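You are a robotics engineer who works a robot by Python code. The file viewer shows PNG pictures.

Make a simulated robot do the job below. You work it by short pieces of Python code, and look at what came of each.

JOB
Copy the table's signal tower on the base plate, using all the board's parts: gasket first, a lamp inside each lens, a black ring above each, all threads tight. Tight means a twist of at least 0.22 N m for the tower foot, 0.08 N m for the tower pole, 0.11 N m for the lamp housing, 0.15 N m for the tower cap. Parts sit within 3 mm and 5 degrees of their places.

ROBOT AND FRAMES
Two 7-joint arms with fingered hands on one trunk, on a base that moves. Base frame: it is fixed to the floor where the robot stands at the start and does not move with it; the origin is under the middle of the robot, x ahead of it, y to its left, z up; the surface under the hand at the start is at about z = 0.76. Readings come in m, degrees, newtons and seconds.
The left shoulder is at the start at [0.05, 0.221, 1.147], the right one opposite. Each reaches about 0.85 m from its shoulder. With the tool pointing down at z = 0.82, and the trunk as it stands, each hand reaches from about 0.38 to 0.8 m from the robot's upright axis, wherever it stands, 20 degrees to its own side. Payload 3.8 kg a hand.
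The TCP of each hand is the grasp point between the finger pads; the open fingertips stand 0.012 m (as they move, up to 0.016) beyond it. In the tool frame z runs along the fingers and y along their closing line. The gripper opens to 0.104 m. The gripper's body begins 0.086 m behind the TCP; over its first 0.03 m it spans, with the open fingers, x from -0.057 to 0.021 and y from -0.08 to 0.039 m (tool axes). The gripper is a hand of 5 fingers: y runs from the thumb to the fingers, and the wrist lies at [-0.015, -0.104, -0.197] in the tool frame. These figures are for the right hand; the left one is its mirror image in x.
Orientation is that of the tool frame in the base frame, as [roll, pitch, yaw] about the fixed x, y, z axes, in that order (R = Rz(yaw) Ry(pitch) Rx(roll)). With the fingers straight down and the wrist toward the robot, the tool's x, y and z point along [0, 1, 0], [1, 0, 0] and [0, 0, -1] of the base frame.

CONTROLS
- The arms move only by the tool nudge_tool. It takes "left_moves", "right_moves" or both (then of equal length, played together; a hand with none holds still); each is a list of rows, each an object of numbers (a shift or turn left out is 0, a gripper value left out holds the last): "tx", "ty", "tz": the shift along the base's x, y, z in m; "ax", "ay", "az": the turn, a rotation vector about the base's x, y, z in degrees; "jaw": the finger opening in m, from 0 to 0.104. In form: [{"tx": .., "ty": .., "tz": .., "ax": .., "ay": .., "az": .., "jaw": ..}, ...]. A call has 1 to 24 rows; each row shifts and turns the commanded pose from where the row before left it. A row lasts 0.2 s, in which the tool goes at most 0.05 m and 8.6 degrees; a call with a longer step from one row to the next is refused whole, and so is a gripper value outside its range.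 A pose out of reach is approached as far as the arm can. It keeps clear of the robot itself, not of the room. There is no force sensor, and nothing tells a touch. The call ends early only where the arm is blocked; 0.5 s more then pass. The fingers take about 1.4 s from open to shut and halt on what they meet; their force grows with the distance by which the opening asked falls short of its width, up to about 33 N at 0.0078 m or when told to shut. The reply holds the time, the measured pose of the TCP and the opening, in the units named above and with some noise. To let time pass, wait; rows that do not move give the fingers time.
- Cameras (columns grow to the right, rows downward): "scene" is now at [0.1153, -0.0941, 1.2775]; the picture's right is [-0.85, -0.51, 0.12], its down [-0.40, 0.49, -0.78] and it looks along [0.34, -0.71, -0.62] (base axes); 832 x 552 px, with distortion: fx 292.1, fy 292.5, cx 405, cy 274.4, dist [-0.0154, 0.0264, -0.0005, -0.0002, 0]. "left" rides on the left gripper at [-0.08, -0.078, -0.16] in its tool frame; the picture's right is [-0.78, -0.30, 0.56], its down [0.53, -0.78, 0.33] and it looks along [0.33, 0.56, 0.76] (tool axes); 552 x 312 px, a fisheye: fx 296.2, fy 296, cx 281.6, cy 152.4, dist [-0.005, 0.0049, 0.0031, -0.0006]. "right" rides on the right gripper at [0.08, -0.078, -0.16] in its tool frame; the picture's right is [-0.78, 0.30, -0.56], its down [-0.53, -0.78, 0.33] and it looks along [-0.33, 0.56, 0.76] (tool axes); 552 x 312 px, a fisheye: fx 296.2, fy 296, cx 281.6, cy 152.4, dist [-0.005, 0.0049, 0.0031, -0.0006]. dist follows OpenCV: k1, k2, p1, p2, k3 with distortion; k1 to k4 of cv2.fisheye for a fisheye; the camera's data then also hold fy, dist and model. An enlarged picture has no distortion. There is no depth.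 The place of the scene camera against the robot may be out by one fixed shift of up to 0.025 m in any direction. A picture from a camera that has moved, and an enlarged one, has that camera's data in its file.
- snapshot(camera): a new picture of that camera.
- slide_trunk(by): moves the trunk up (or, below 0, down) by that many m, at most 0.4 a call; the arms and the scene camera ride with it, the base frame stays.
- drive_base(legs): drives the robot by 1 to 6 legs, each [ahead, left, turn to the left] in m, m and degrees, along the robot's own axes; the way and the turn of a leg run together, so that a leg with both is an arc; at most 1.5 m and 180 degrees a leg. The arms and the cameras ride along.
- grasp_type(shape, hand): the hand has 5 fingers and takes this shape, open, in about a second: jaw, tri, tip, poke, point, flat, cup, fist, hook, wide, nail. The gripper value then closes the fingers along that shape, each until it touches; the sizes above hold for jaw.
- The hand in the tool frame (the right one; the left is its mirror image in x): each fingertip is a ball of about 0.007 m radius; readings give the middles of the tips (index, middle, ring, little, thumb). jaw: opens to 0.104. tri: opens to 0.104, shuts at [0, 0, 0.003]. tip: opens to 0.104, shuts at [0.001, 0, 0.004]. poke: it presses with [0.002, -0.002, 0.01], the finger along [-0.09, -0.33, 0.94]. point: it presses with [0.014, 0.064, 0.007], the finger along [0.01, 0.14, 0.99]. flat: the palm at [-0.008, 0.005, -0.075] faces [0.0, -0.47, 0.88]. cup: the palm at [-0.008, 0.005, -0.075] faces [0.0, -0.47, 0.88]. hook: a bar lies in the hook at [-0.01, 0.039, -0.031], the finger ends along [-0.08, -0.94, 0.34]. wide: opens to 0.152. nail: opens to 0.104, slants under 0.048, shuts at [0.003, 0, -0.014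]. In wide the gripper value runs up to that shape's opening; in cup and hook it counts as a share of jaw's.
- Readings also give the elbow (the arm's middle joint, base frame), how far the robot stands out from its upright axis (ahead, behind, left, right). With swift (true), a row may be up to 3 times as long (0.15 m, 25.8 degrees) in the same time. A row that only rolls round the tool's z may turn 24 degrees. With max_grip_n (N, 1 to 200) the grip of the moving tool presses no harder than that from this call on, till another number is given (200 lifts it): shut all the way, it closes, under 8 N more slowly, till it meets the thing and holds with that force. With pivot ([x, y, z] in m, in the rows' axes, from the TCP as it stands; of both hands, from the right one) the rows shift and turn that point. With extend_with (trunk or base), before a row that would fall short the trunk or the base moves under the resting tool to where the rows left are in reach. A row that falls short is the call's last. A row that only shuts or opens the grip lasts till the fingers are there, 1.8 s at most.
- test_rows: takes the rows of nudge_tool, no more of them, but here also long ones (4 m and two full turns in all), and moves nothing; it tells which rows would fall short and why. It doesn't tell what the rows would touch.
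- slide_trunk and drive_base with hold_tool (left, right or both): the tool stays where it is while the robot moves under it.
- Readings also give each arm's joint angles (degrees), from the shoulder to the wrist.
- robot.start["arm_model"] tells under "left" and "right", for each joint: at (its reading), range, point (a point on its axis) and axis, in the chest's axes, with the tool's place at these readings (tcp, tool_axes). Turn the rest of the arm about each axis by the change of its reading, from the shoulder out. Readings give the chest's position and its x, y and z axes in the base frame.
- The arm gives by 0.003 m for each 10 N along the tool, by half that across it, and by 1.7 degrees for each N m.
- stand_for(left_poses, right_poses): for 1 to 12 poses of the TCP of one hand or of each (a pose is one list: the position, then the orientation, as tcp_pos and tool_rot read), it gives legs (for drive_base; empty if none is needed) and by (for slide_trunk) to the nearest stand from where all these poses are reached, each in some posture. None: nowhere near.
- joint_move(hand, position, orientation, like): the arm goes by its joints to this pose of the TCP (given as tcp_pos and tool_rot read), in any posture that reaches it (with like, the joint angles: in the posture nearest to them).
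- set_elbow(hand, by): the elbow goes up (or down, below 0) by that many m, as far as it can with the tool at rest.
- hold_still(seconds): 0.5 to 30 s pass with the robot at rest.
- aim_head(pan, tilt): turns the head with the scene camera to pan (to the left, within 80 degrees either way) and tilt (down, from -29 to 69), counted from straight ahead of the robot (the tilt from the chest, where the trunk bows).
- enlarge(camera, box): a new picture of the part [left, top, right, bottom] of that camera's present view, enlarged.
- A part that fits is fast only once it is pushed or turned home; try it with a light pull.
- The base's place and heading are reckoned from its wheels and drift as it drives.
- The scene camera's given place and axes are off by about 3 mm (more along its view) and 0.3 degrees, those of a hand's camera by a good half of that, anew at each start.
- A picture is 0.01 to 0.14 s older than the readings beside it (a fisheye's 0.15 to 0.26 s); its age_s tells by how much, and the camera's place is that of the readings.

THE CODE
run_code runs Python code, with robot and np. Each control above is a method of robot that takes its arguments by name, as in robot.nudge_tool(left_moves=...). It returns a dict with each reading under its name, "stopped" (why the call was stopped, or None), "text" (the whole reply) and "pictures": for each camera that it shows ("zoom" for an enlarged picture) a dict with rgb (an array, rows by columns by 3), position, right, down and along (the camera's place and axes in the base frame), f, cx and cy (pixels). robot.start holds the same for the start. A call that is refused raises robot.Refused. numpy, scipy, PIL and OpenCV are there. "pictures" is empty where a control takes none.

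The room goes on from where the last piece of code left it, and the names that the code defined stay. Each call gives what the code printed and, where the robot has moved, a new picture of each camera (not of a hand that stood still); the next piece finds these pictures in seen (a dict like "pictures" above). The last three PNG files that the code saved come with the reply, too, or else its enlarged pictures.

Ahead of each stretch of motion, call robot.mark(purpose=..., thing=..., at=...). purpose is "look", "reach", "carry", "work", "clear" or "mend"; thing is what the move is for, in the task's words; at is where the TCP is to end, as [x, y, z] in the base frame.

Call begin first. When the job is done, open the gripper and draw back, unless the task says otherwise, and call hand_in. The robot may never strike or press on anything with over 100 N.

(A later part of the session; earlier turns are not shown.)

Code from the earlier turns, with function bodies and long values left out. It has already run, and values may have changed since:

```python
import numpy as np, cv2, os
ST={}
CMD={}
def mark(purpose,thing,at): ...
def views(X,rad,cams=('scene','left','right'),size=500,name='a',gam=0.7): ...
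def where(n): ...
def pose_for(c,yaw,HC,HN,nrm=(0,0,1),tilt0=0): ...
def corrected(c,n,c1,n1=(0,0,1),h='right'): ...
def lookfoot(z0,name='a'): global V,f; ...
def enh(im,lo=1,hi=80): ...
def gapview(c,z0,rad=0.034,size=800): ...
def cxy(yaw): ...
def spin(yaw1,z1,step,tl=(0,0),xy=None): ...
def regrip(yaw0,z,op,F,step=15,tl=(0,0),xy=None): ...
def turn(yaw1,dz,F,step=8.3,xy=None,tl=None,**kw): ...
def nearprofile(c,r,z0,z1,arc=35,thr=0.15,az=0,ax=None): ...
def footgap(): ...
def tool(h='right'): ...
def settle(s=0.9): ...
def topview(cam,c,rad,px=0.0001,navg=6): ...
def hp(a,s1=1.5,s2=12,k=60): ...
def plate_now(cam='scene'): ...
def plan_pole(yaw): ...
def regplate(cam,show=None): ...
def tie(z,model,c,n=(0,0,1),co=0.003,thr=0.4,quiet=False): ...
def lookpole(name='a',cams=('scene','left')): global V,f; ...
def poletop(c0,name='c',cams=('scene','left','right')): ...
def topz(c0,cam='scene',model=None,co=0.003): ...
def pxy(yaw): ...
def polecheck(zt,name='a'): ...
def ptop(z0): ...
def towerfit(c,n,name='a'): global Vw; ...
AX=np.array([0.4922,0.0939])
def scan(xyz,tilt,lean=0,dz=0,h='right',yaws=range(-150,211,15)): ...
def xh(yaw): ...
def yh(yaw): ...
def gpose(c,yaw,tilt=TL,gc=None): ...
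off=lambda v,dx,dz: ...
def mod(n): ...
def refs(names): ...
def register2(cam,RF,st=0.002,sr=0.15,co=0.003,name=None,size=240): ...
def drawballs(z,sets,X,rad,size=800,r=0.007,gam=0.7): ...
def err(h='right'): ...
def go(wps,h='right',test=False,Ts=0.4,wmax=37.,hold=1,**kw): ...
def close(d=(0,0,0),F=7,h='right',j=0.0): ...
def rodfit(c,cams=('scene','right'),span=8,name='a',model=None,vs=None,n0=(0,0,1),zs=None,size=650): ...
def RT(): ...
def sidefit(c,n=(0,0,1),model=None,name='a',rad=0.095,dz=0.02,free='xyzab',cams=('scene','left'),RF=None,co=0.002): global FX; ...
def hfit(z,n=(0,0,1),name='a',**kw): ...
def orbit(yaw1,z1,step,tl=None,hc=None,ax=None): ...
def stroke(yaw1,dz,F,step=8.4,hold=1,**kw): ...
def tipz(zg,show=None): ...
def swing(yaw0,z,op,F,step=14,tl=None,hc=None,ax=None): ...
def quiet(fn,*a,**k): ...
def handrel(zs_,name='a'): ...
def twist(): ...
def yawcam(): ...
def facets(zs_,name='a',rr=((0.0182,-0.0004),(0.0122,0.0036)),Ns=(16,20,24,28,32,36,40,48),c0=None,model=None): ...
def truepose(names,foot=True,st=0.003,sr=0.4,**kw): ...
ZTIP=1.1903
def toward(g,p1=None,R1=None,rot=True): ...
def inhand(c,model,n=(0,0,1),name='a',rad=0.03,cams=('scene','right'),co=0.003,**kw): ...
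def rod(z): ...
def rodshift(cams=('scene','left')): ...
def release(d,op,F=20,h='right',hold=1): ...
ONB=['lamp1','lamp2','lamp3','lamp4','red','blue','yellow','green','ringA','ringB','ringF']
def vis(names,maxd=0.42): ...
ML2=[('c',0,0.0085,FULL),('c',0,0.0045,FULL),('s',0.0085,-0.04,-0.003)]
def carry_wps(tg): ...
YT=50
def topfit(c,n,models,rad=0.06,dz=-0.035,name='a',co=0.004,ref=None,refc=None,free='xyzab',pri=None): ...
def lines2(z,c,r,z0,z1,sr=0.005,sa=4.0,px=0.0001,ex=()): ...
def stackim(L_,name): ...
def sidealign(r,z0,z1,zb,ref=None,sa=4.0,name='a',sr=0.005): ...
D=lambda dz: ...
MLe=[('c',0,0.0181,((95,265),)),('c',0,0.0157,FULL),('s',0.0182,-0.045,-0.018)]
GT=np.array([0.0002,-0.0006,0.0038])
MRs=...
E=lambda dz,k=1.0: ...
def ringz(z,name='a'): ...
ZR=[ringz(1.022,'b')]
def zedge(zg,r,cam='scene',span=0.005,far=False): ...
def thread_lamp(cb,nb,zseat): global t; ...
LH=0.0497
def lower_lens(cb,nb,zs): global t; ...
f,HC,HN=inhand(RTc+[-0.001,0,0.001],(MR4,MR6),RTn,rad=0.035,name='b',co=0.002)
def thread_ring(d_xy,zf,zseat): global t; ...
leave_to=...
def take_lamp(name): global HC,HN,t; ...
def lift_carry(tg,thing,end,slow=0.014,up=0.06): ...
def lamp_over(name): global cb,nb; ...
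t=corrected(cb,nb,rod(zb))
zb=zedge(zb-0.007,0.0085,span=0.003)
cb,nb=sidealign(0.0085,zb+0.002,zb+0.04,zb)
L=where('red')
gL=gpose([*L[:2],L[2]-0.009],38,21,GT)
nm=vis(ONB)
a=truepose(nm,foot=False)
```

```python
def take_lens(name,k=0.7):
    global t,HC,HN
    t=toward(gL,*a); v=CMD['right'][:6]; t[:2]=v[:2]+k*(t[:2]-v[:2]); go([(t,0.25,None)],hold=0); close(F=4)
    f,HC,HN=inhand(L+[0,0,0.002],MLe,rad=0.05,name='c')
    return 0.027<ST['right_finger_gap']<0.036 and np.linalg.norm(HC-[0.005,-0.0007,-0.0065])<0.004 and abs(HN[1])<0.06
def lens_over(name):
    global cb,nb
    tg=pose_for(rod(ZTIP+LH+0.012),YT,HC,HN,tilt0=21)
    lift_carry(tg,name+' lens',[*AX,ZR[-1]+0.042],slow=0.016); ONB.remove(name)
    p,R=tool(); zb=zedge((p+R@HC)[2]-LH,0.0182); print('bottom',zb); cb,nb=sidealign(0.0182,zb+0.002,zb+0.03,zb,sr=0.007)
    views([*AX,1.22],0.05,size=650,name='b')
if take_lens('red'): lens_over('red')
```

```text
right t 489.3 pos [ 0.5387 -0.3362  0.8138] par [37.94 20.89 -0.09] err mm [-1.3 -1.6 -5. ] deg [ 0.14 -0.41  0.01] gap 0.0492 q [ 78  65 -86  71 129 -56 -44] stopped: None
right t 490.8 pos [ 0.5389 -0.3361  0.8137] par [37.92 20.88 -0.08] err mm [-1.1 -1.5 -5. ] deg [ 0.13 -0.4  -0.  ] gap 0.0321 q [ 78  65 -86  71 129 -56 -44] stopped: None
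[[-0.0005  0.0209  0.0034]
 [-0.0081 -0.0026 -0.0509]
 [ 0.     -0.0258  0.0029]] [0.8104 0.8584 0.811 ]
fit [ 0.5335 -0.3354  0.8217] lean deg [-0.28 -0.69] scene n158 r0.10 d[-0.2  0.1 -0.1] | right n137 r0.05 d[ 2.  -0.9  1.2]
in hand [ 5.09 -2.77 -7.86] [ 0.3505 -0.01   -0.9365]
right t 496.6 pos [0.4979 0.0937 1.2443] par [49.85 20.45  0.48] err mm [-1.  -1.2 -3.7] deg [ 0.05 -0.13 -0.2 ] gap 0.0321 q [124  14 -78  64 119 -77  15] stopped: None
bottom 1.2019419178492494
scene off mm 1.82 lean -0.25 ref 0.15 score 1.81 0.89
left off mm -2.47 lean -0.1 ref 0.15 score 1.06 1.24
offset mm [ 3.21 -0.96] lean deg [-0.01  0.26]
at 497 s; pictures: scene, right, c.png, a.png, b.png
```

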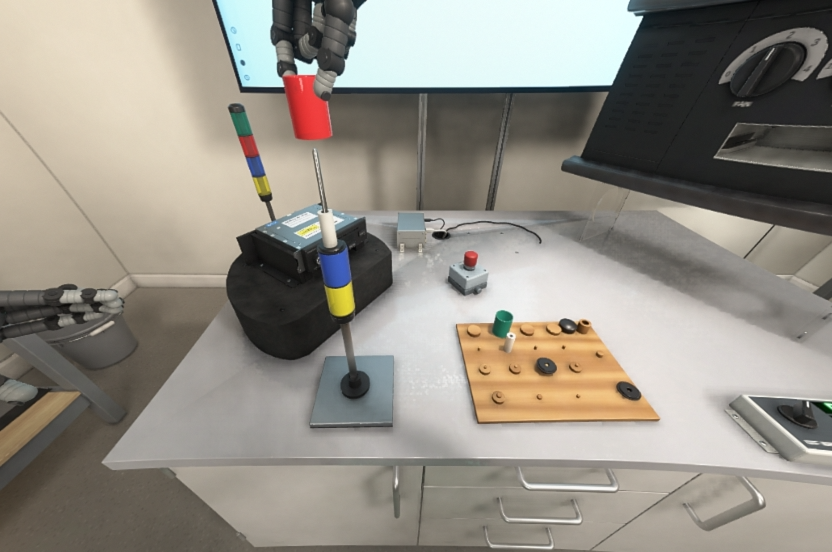

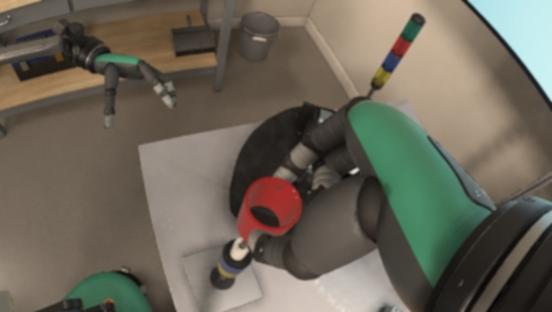

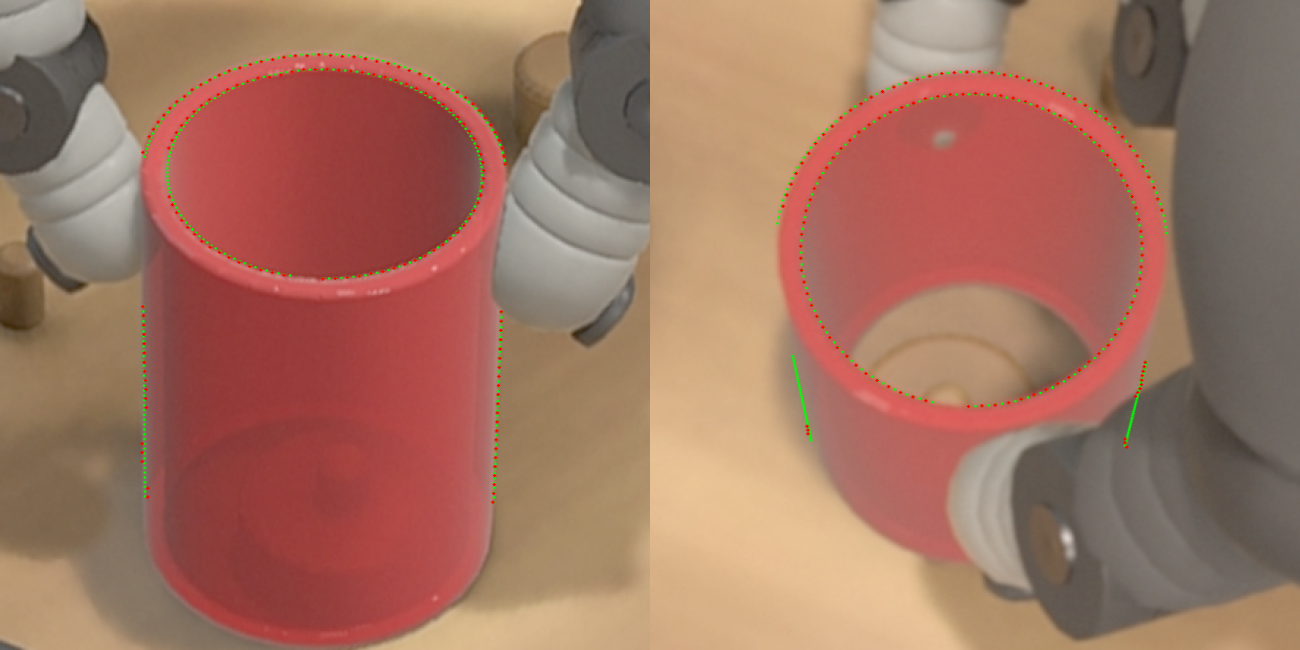

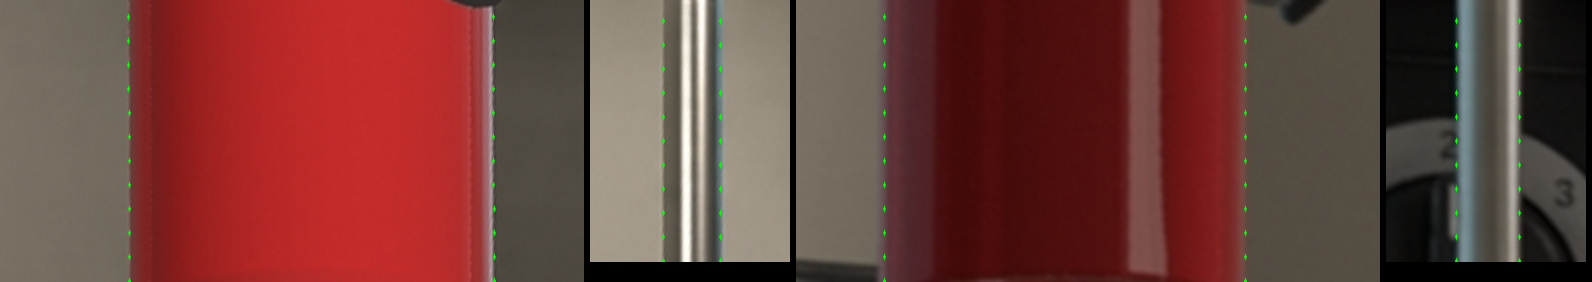

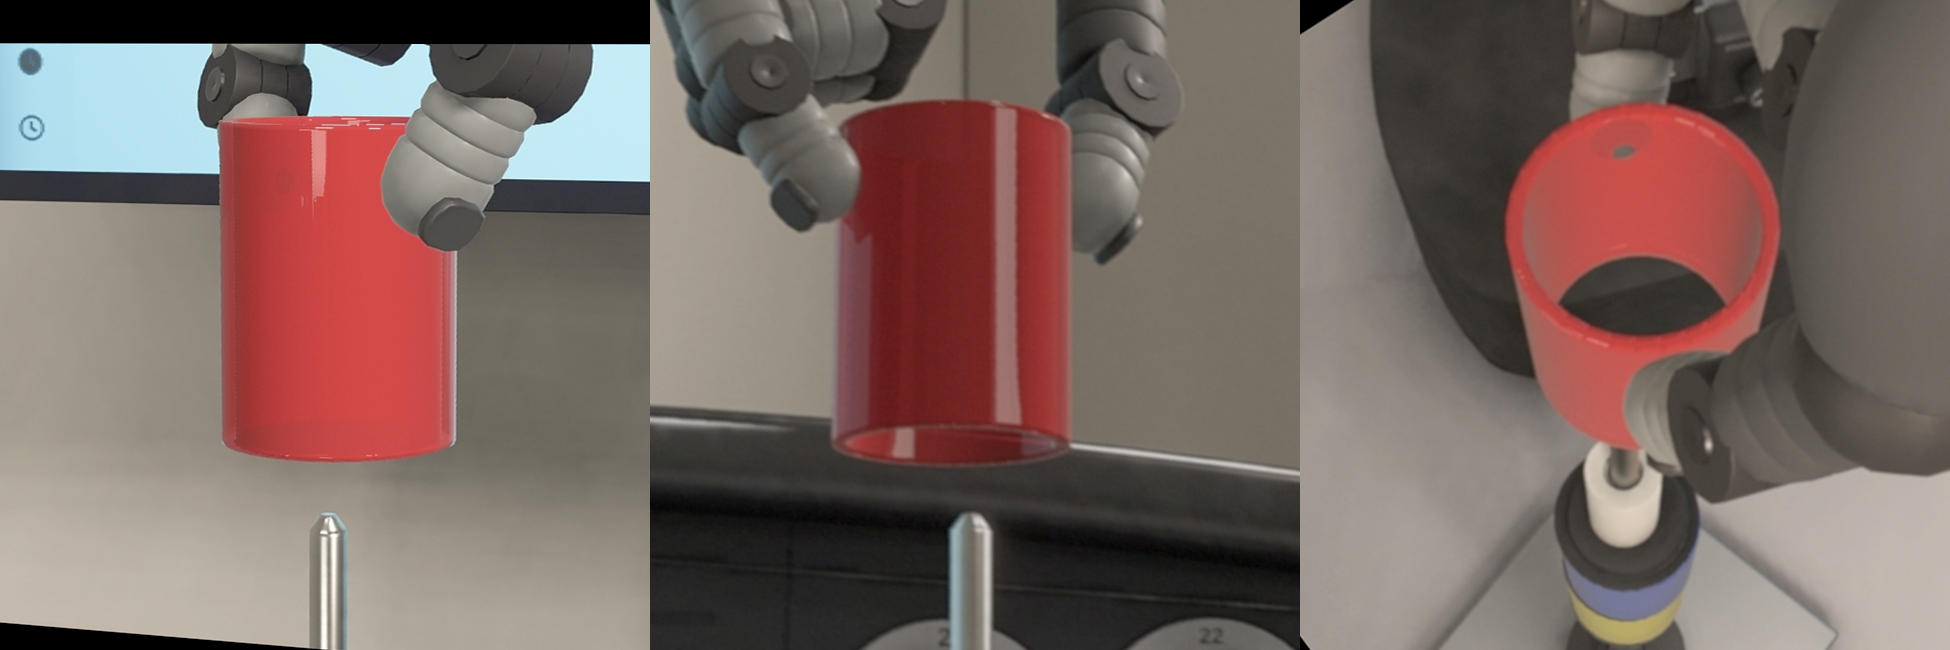

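```python
import inspect
cb,nb=lower_lens(cb,nb,ZR[-1]); print(cb,nb,rod(cb[2]))
```

```text
right t 499.3 pos [0.4921 0.0956 1.1227] par [49.82 20.45  0.57] err mm [-3.7 -0.5 -4.1] deg [-0.23 -0.08 -0.19] gap 0.032 q [115  23 -85  84 113 -63  18] stopped: None
scene off mm -1.67 lean -1.15 ref 1.1 score 1.61 1.71
left off mm -0.41 lean 0.2 ref 0.2 score 1.74 1.51
offset mm [-0.34  1.64] lean deg [-0.7   0.99]
[0.4926 0.0956 1.0807] [-0.0122  0.0173  0.9998] [0.4929 0.0939 1.0807]
at 499 s; pictures: scene, right, b.png
```

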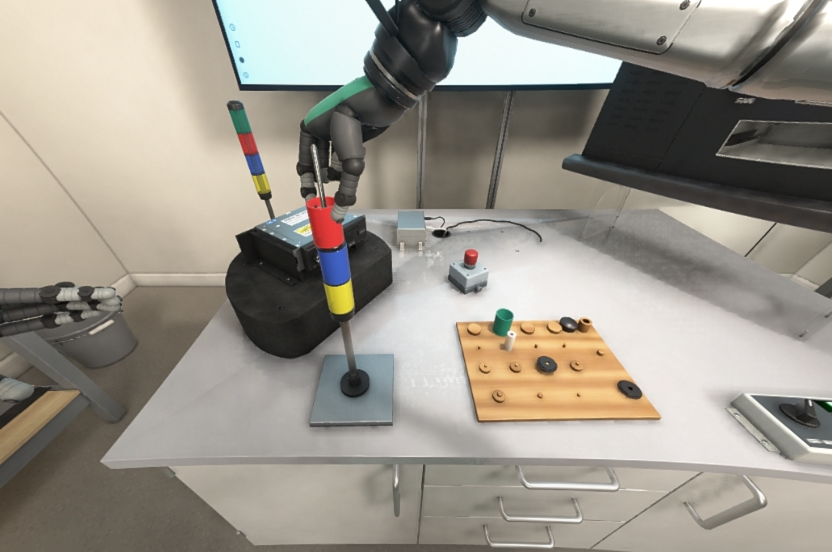

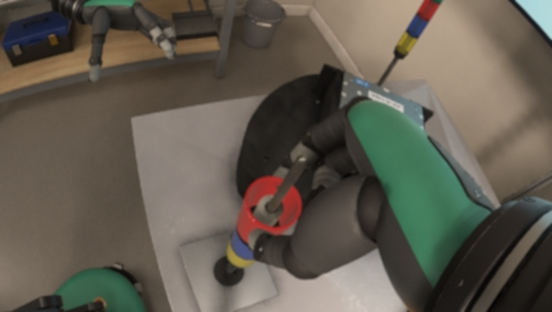

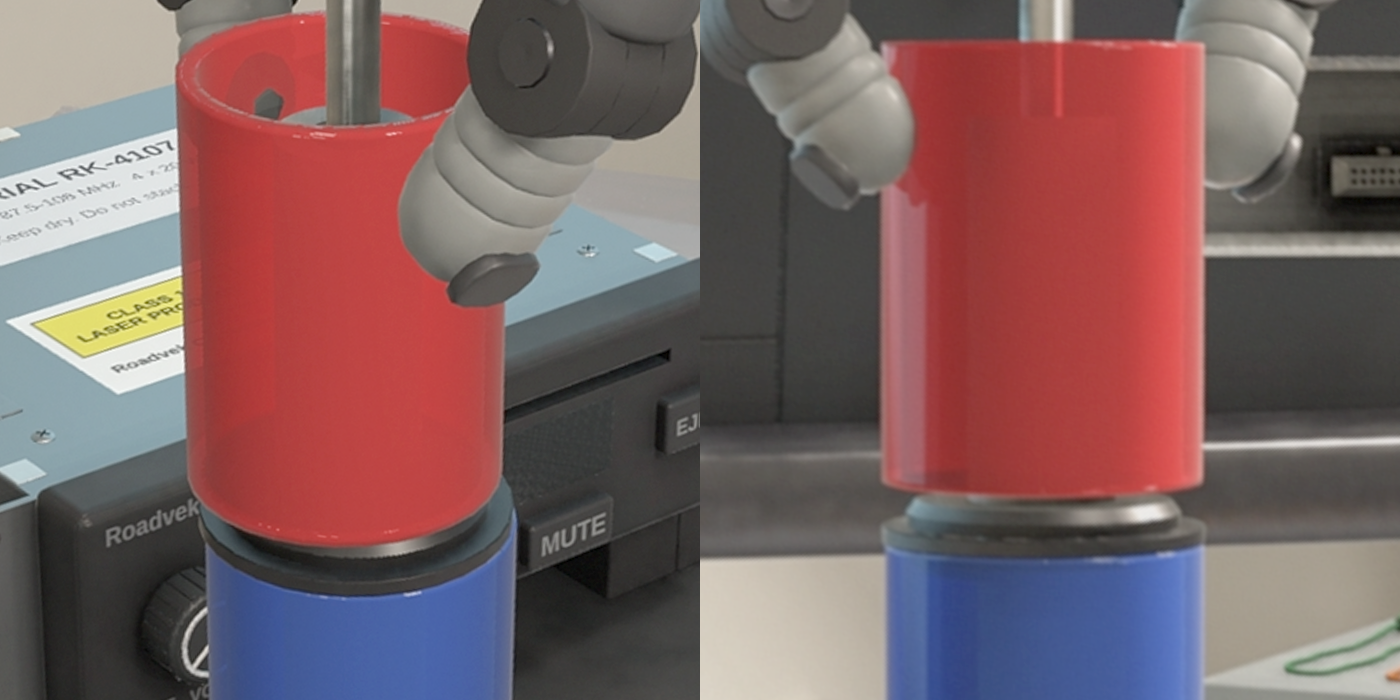

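```python
t=corrected(cb,nb*[.85,.85,1],rod(cb[2])); go([(D(-0.001),0.05,None),(D(-0.0068),0.05,None)],hold=2)
zs=ZR[-1]; c2,n2=sidealign(0.0182,zs+0.005,zs+0.028,zs,ref=(0.0182,zs-0.03,zs-0.005)); views([*AX,zs+0.02],0.04,size=700,name='b',cams=('scene','left'))
```

```text
right t 501.2 pos [0.4943 0.0918 1.1169] par [49.99 21.51 -0.04] err mm [-2.3 -2.1 -3.1] deg [ 0.04 -0.23 -0.24] gap 0.032 q [114  24 -85  84 114 -62  18] stopped: None
scene off mm 0.62 lean -0.4 ref 1.45 score 1.61 1.75
left off mm 0.84 lean 0.05 ref 0.2 score 1.76 1.52
offset mm [-0.54 -0.8 ] lean deg [-0.22  0.35]
at 501 s; pictures: scene, right, b.png
```

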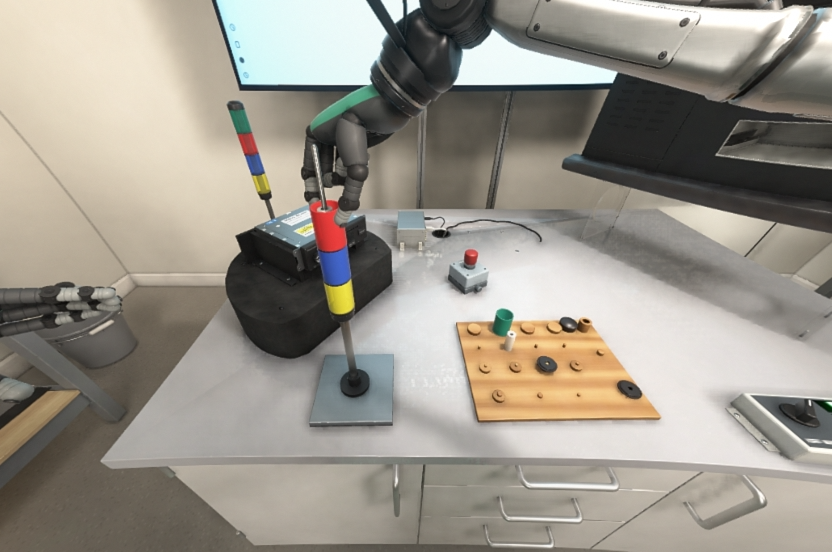

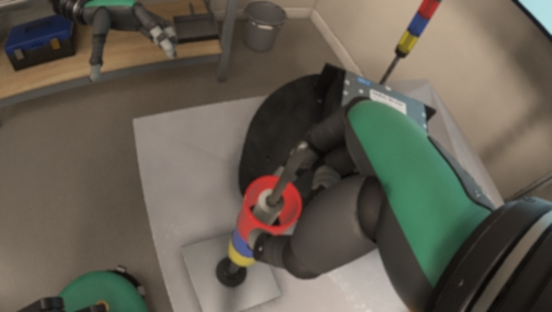

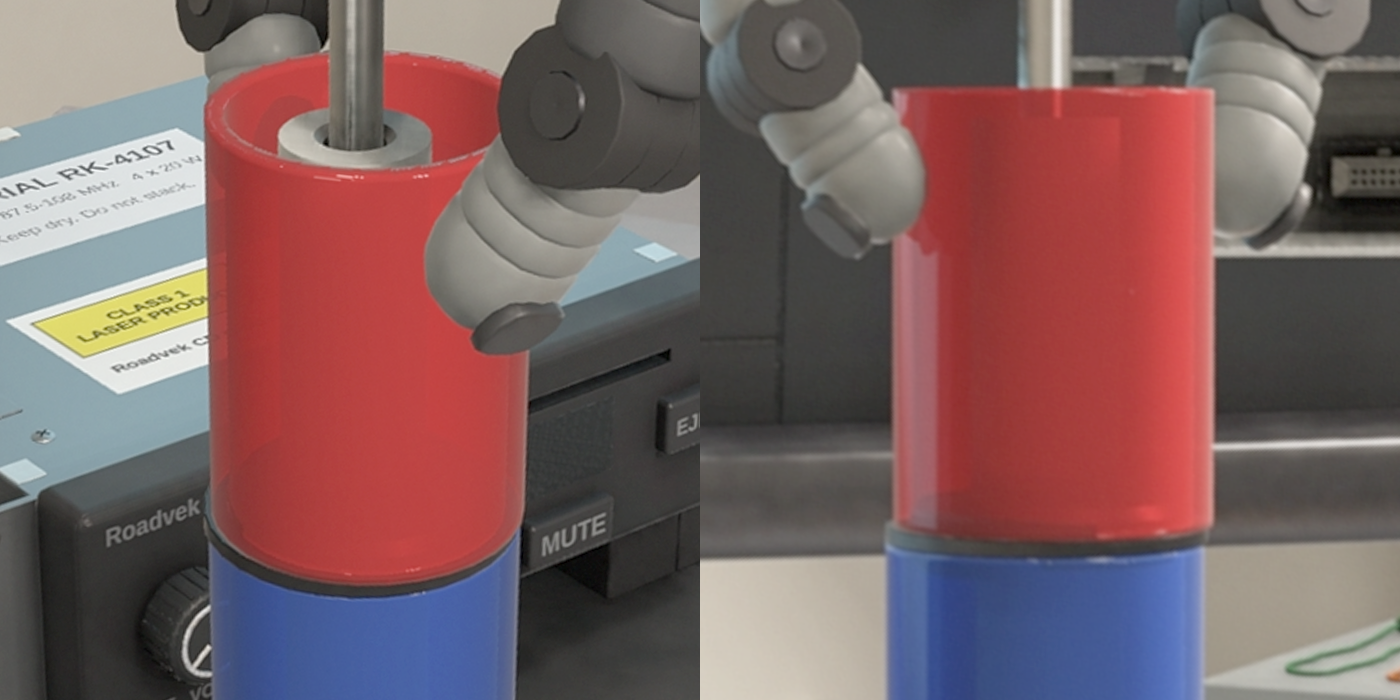

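```python
print(ONB, [ (n,where(n)) for n in ONB])
```

```text
['lamp2', 'green', 'ringB', 'ringF'] [('lamp2', array([ 0.5783, -0.214 ,  0.8134])), ('green', array([ 0.6285, -0.213 ,  0.8194])), ('ringB', array([ 0.5294, -0.2751,  0.7827])), ('ringF', array([ 0.4802, -0.407 ,  0.7751]))]
at 501 s; pictures: none, as the robot has not moved
```

```python
mark('clear','red lens',off(CMD['right'][:6],-0.05,0.004)[:3]); release((0,0,0),0.052,F=8,hold=0)
L=where('ringB'); gL=gpose([*L[:2],0.7821],38,21,GT); leave_to(gL,0.048,'black ring','red lens',dz=0.022)
print(vis(ONB)); a=truepose(vis(ONB),foot=False); views(L+[0,0,0.01],0.05,size=650,name='b',cams=('scene','right'))
```

```text
right t 502.9 pos [0.4955 0.0911 1.1169] par [49.94 21.33  0.12] err mm [-1.  -2.8 -3.1] deg [-0.19 -0.27 -0.24] gap 0.0514 q [114  24 -85  84 113 -62  18] stopped: None
right t 507.1 pos [ 0.5317 -0.2798  0.8084] par [37.93 20.74  0.07] err mm [-1.6 -3.9 -4.2] deg [-0.24 -0.11 -0.05] gap 0.0465 q [ 78  64 -89  80 125 -48 -36] stopped: None
['lamp2', 'ringB']
reg right [-2.6   0.48 -0.62] [ 0.08 -0.02 -0.06] [(78, 0.06), (46, 0.03)]
true [ 0.5291 -0.2793  0.8078] -CMD mm [-4.22 -3.42 -4.8 ] deg [-0.168 -0.129 -0.109]
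at 507 s; pictures: scene, right, b.png
```

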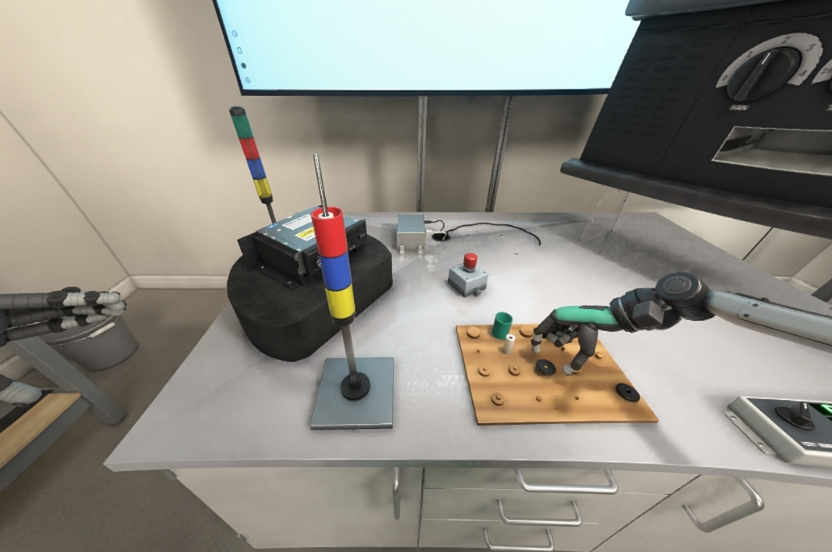

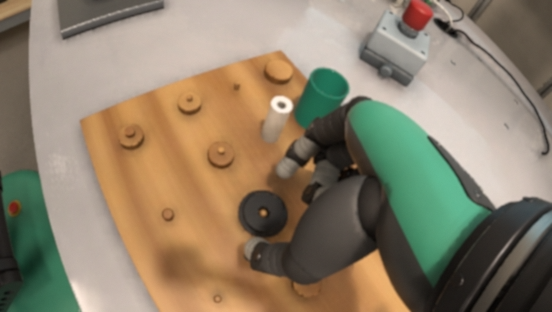

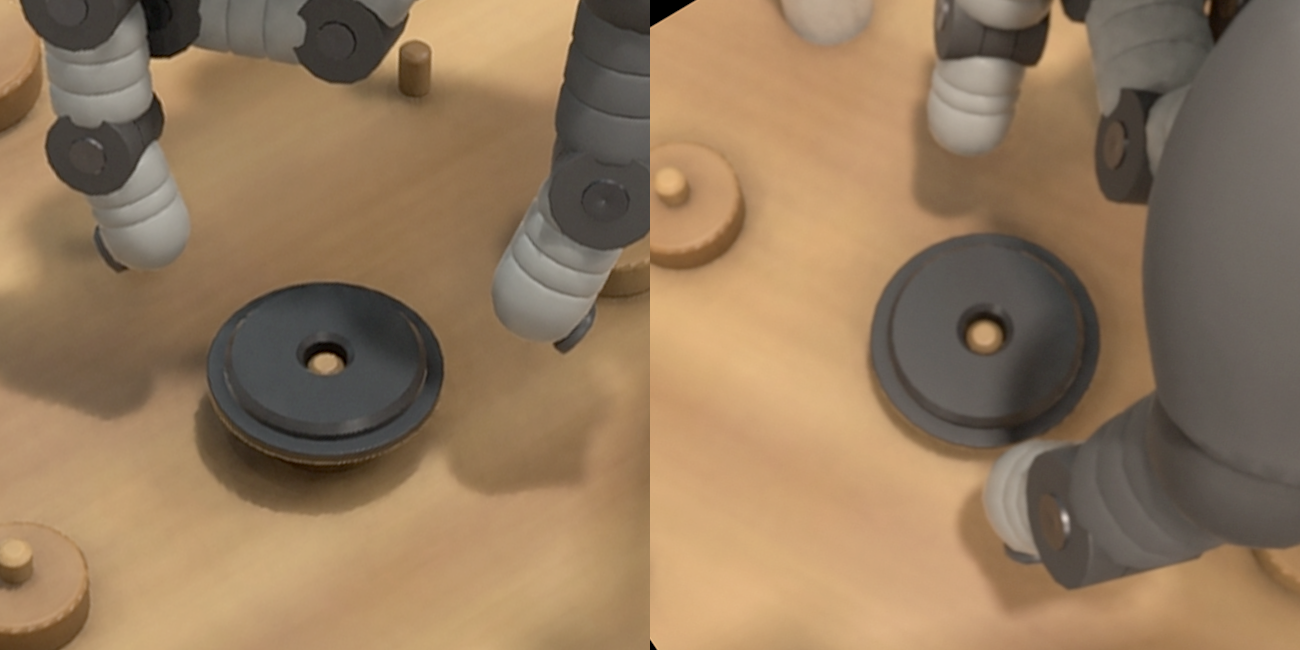

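```python
t=toward(gL,*a); v=CMD['right'][:6]; t[:2]=v[:2]+0.7*(t[:2]-v[:2]); go([(t,0.25,0.044)],hold=2)
a=truepose(vis(ONB),foot=False); print('to go mm',(gL[:3]-a[0])*1e3); views(L+[0,0,0.005],0.045,size=650,name='b',cams=('scene','right'))
```

```text
right t 508.3 pos [ 0.5324 -0.2761  0.7875] par [38.19 21.18 -0.25] err mm [-2.1 -2.5 -2.9] deg [ 0.17 -0.16  0.02] gap 0.0443 q [ 75  62 -88  77 126 -47 -38] stopped: None
reg right [-1.86 -0.04 -0.14] [ 0.1  -0.02 -0.05] [(79, 0.05), (46, 0.03)]
true [ 0.5306 -0.2761  0.7873] -CMD mm [-3.96 -2.56 -3.05] deg [ 0.265 -0.179 -0.028]
to go mm [ 0.2517  0.1636 -1.7519]
at 508 s; pictures: scene, right, b.png
```

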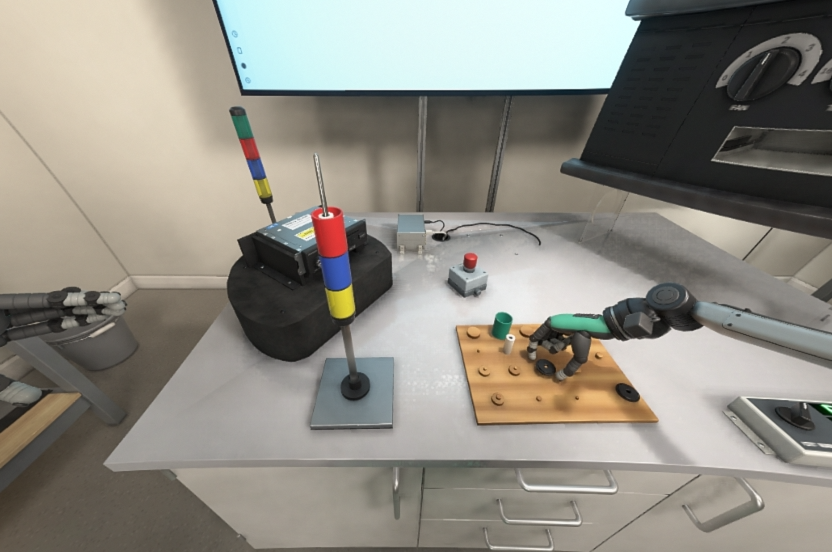

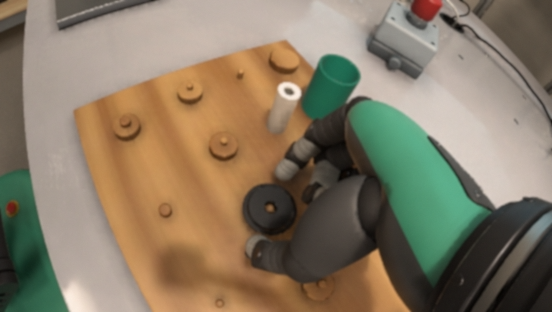

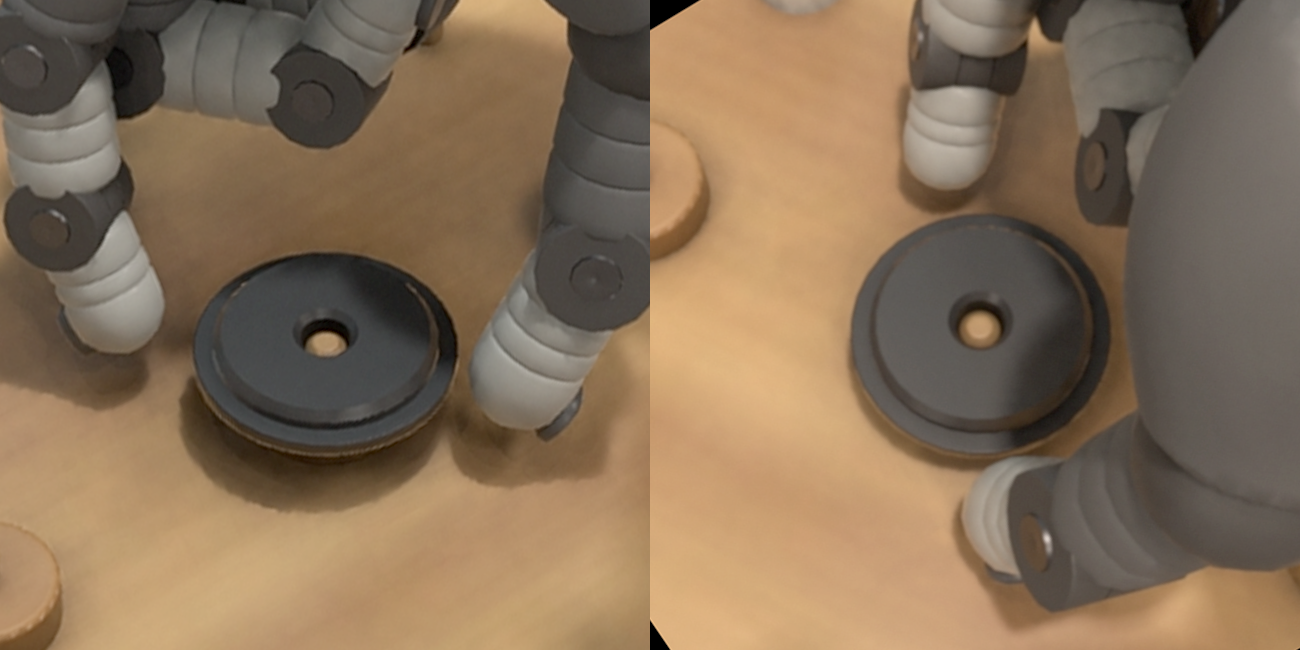

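```python
close((0.0002,0.0001,-0.0016),F=3)
f,HC,HN=inhand(L+[0,0,0.001],mod('ringB'),rad=0.04,name='c'); print(f['c'],f['n'])
```

```text
right t 509.6 pos [ 0.5327 -0.2749  0.7843] par [38.09 21.19 -0.23] err mm [-2.  -1.5 -4.4] deg [ 0.16 -0.14 -0.07] gap 0.0329 q [ 75  62 -88  77 126 -47 -39] stopped: None
[[ 0.0006  0.0213  0.0042]
 [-0.009  -0.0039 -0.0488]
 [ 0.0002 -0.0252  0.003 ]] [0.7807 0.8266 0.7815]
fit [ 0.5303 -0.275   0.783 ] lean deg [0.38 0.11] scene n40 r0.03 d[-0.  -0.1  0. ] | right n41 r0.06 d[ 0.2  0.7 -0.3]
in hand [ 1.1  -1.31  2.19] [ 0.359   0.0102 -0.9333]
[ 0.5303 -0.275   0.783 ] [0.0067 0.0019 1.    ]
at 510 s; pictures: scene, right, c.png
```

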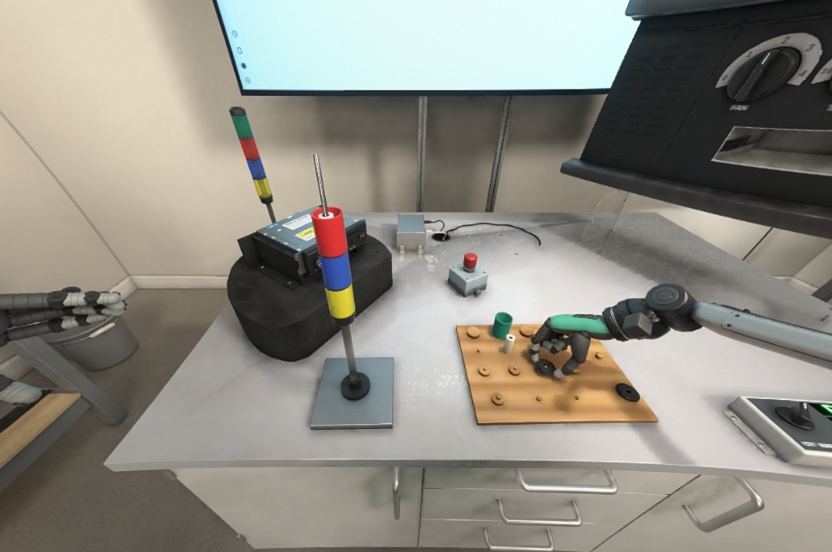

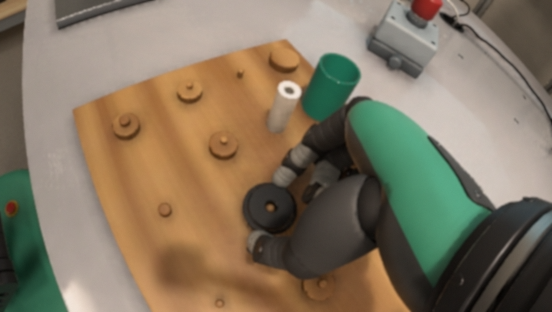

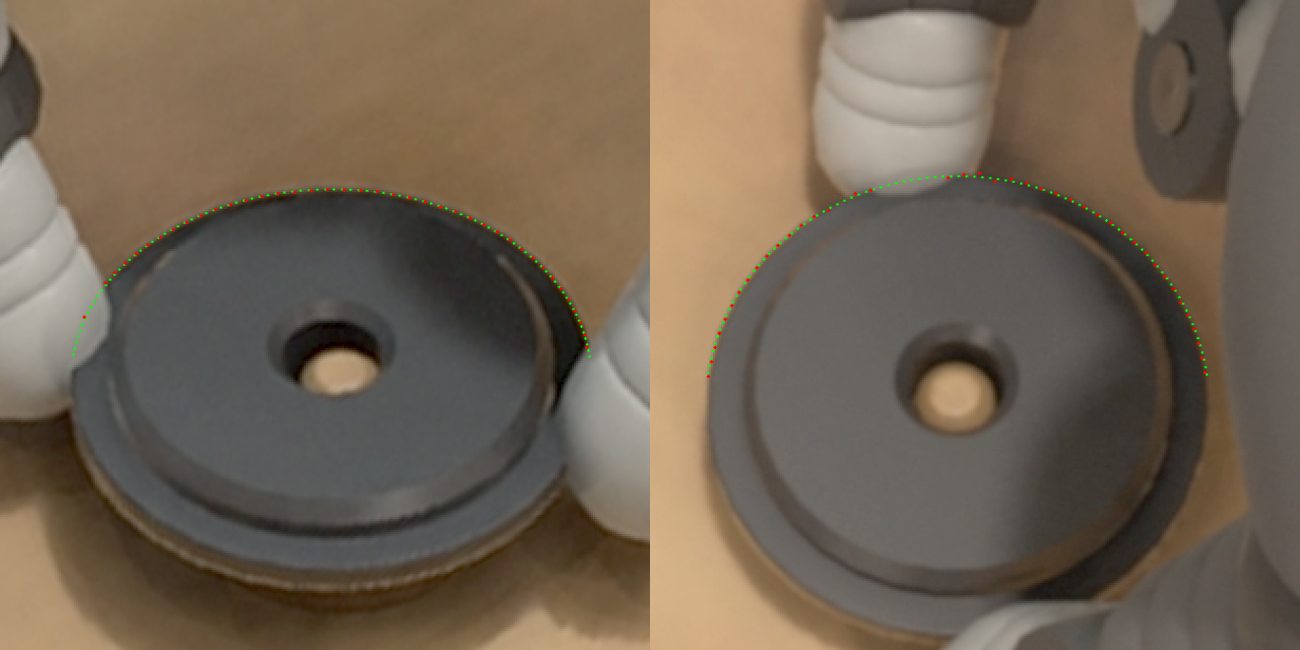

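```python
HC=np.array([0.0012,-0.0008,0.002]); HN=np.array([0.366,-0.005,-0.93]); HN/=np.linalg.norm(HN)
tg=pose_for(rod(ZTIP+0.016),YT,HC,HN,tilt0=21); lift_carry(tg,'black ring',[*AX,ZR[-1]+0.055],slow=0.012); ONB.remove('ringB')
p,R=tool(); c=p+R@HC; f=topfit(c,(0,0,1),MRs,rad=0.045,dz=-0.02); print(f['c']-rod(f['c'][2]),f['n'])
```

```text
right t 514.6 pos [0.4965 0.0914 1.2092] par [49.93 21.61 -0.1 ] err mm [-1.  -2.2 -3.7] deg [ 0.37 -0.14 -0.22] gap 0.0326 q [121  19 -81  73 119 -71  16] stopped: None
scene ref aside 0.08; left ref aside 0.35; fit [0.4955 0.0923 1.2062] lean deg [ 0.31 -0.91] scene n147 r0.09 d[0.  0.  0.2] | left n81 r0.09 d[-0.  -0.  -0.2]
[ 0.0024 -0.0016  0.    ] [ 0.0054 -0.0159  0.9999]
at 515 s; pictures: scene, right, a.png
```

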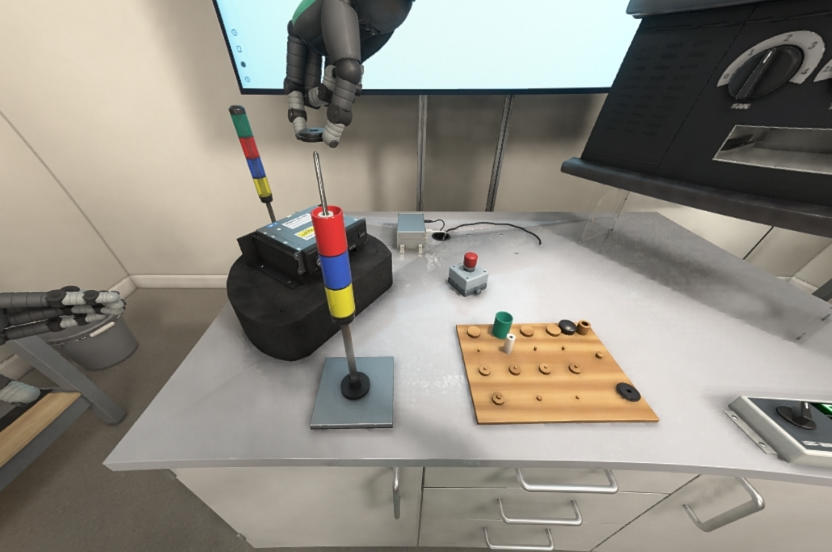

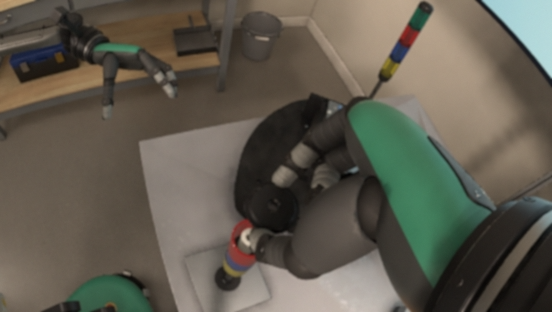

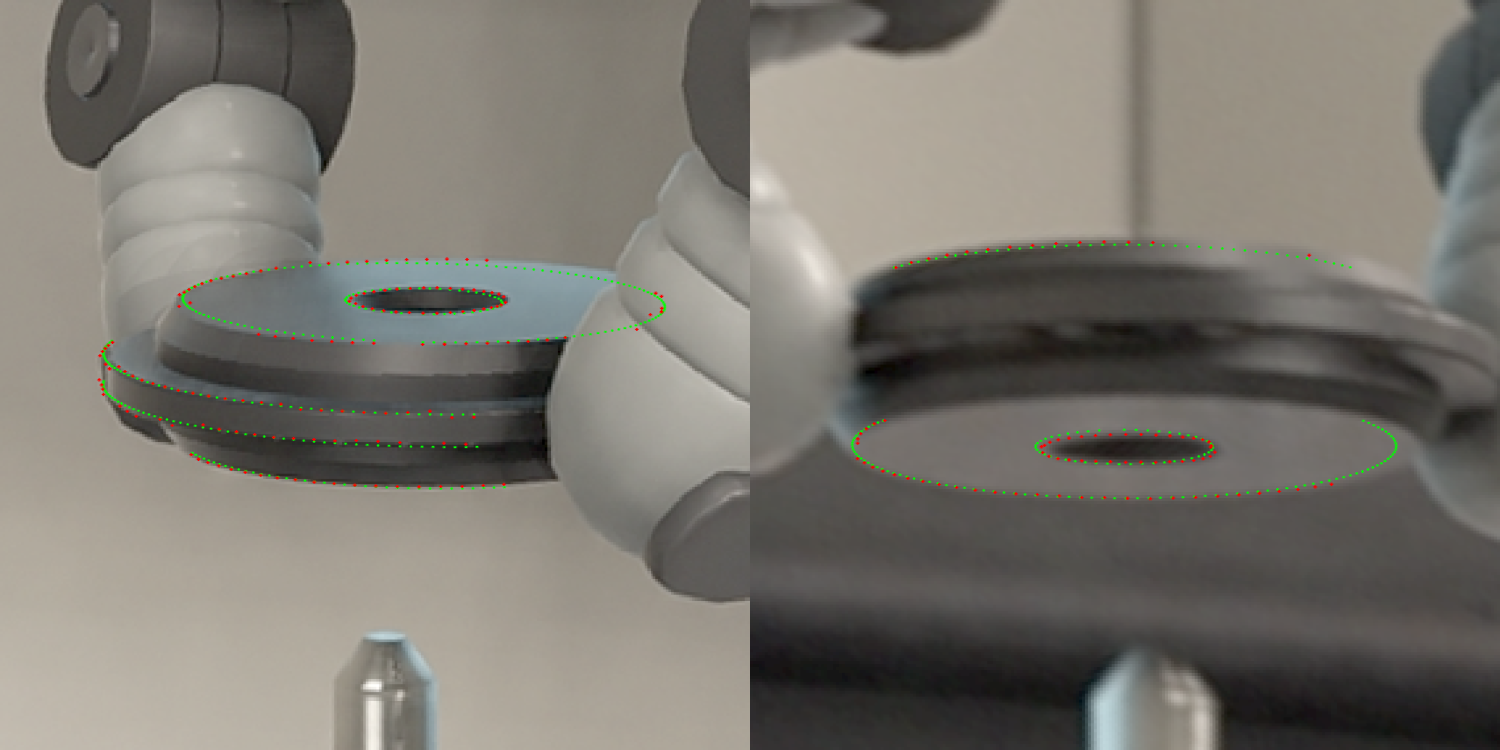

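```python
d_xy=0.85*(f['c']-rod(f['c'][2]))[:2]; thread_ring(d_xy,f['c'][2],ZR[-1]+0.0519)
views([*AX,ZR[-1]+0.0519],0.035,size=700,name='b',cams=('scene','left')); rodshift()
```

```text
right t 518.0 pos [0.4934 0.0936 1.1316] par [49.92 21.54 -0.03] err mm [-2.2 -1.6 -3.6] deg [ 0.28 -0.15 -0.2 ] gap 0.0314 q [114  24 -84  83 114 -63  18] stopped: None
rod top aside mm {'scene': 0.02, 'left': 0.47}
at 518 s; pictures: scene, right, b.png
```

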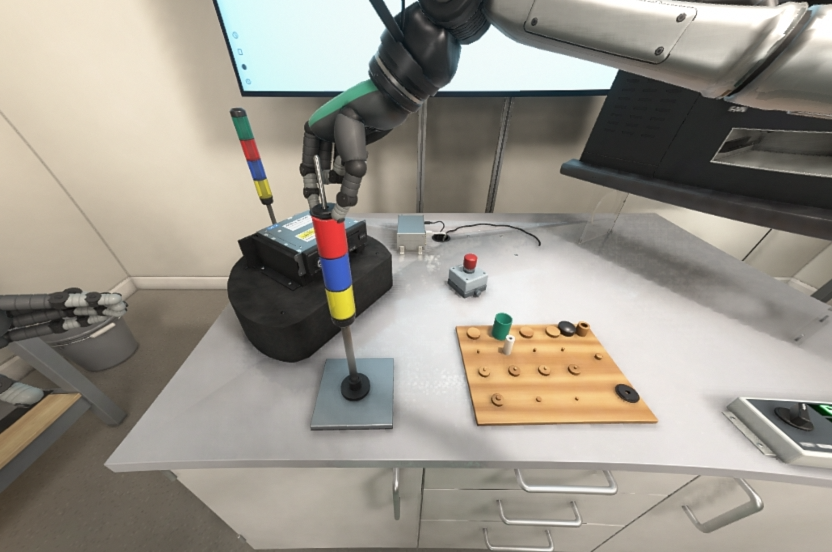

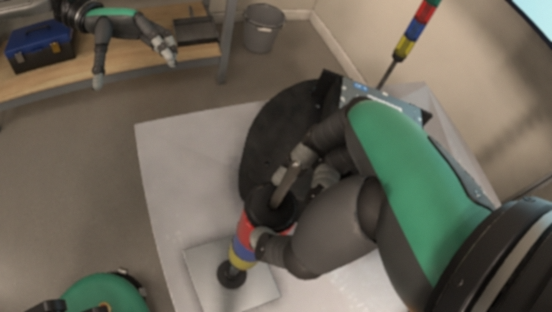

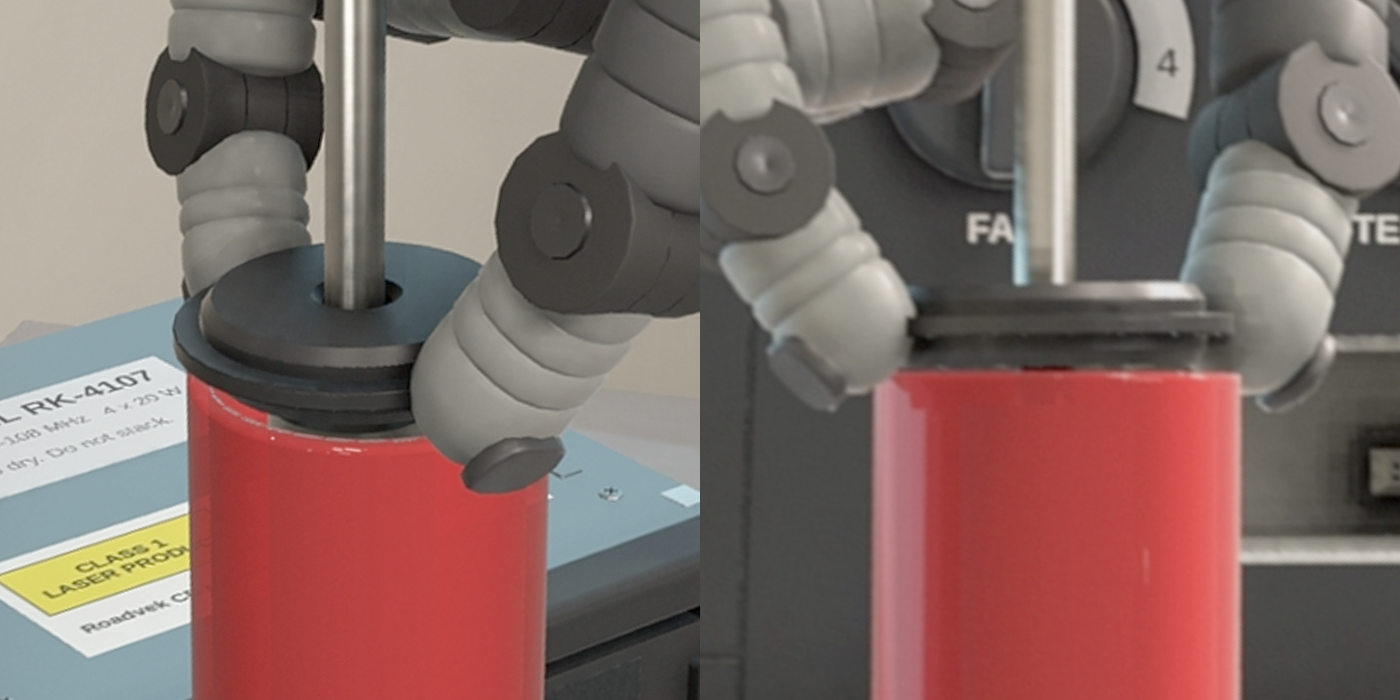

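```python
release((0,0,-0.0015),0.052,F=8)
z3=ringz(ZR[-1]+0.0519); print(z3); _=views([*AX,ZR[-1]+0.035],0.045,size=700,name='b',cams=('scene','left'))
```

```text
right t 520.4 pos [0.4948 0.0945 1.1303] par [49.86 21.54 -0.07] err mm [-0.9 -0.7 -3.3] deg [ 0.3  -0.18 -0.28] gap 0.0517 q [114  24 -84  83 114 -62  18] stopped: None
reg scene [-0.08  0.07  0.11] [-0.01 -0.01 -0.  ] [(98, 0.12), (65, 0.11)]
reg left [ 0.07 -0.91 -0.07] [-0.02  0.04 -0.  ] [(111, 0.11), (70, 0.12)]
fit [0.492  0.0933 1.1264] lean deg [-0.26  0.83] scene n125 r0.11 d[-0.  -0.  -0.1] | left n143 r0.07 d[0.1 0.1 0.2]
1.1263879328929178
at 520 s; pictures: scene, right, a.png, b.png
```

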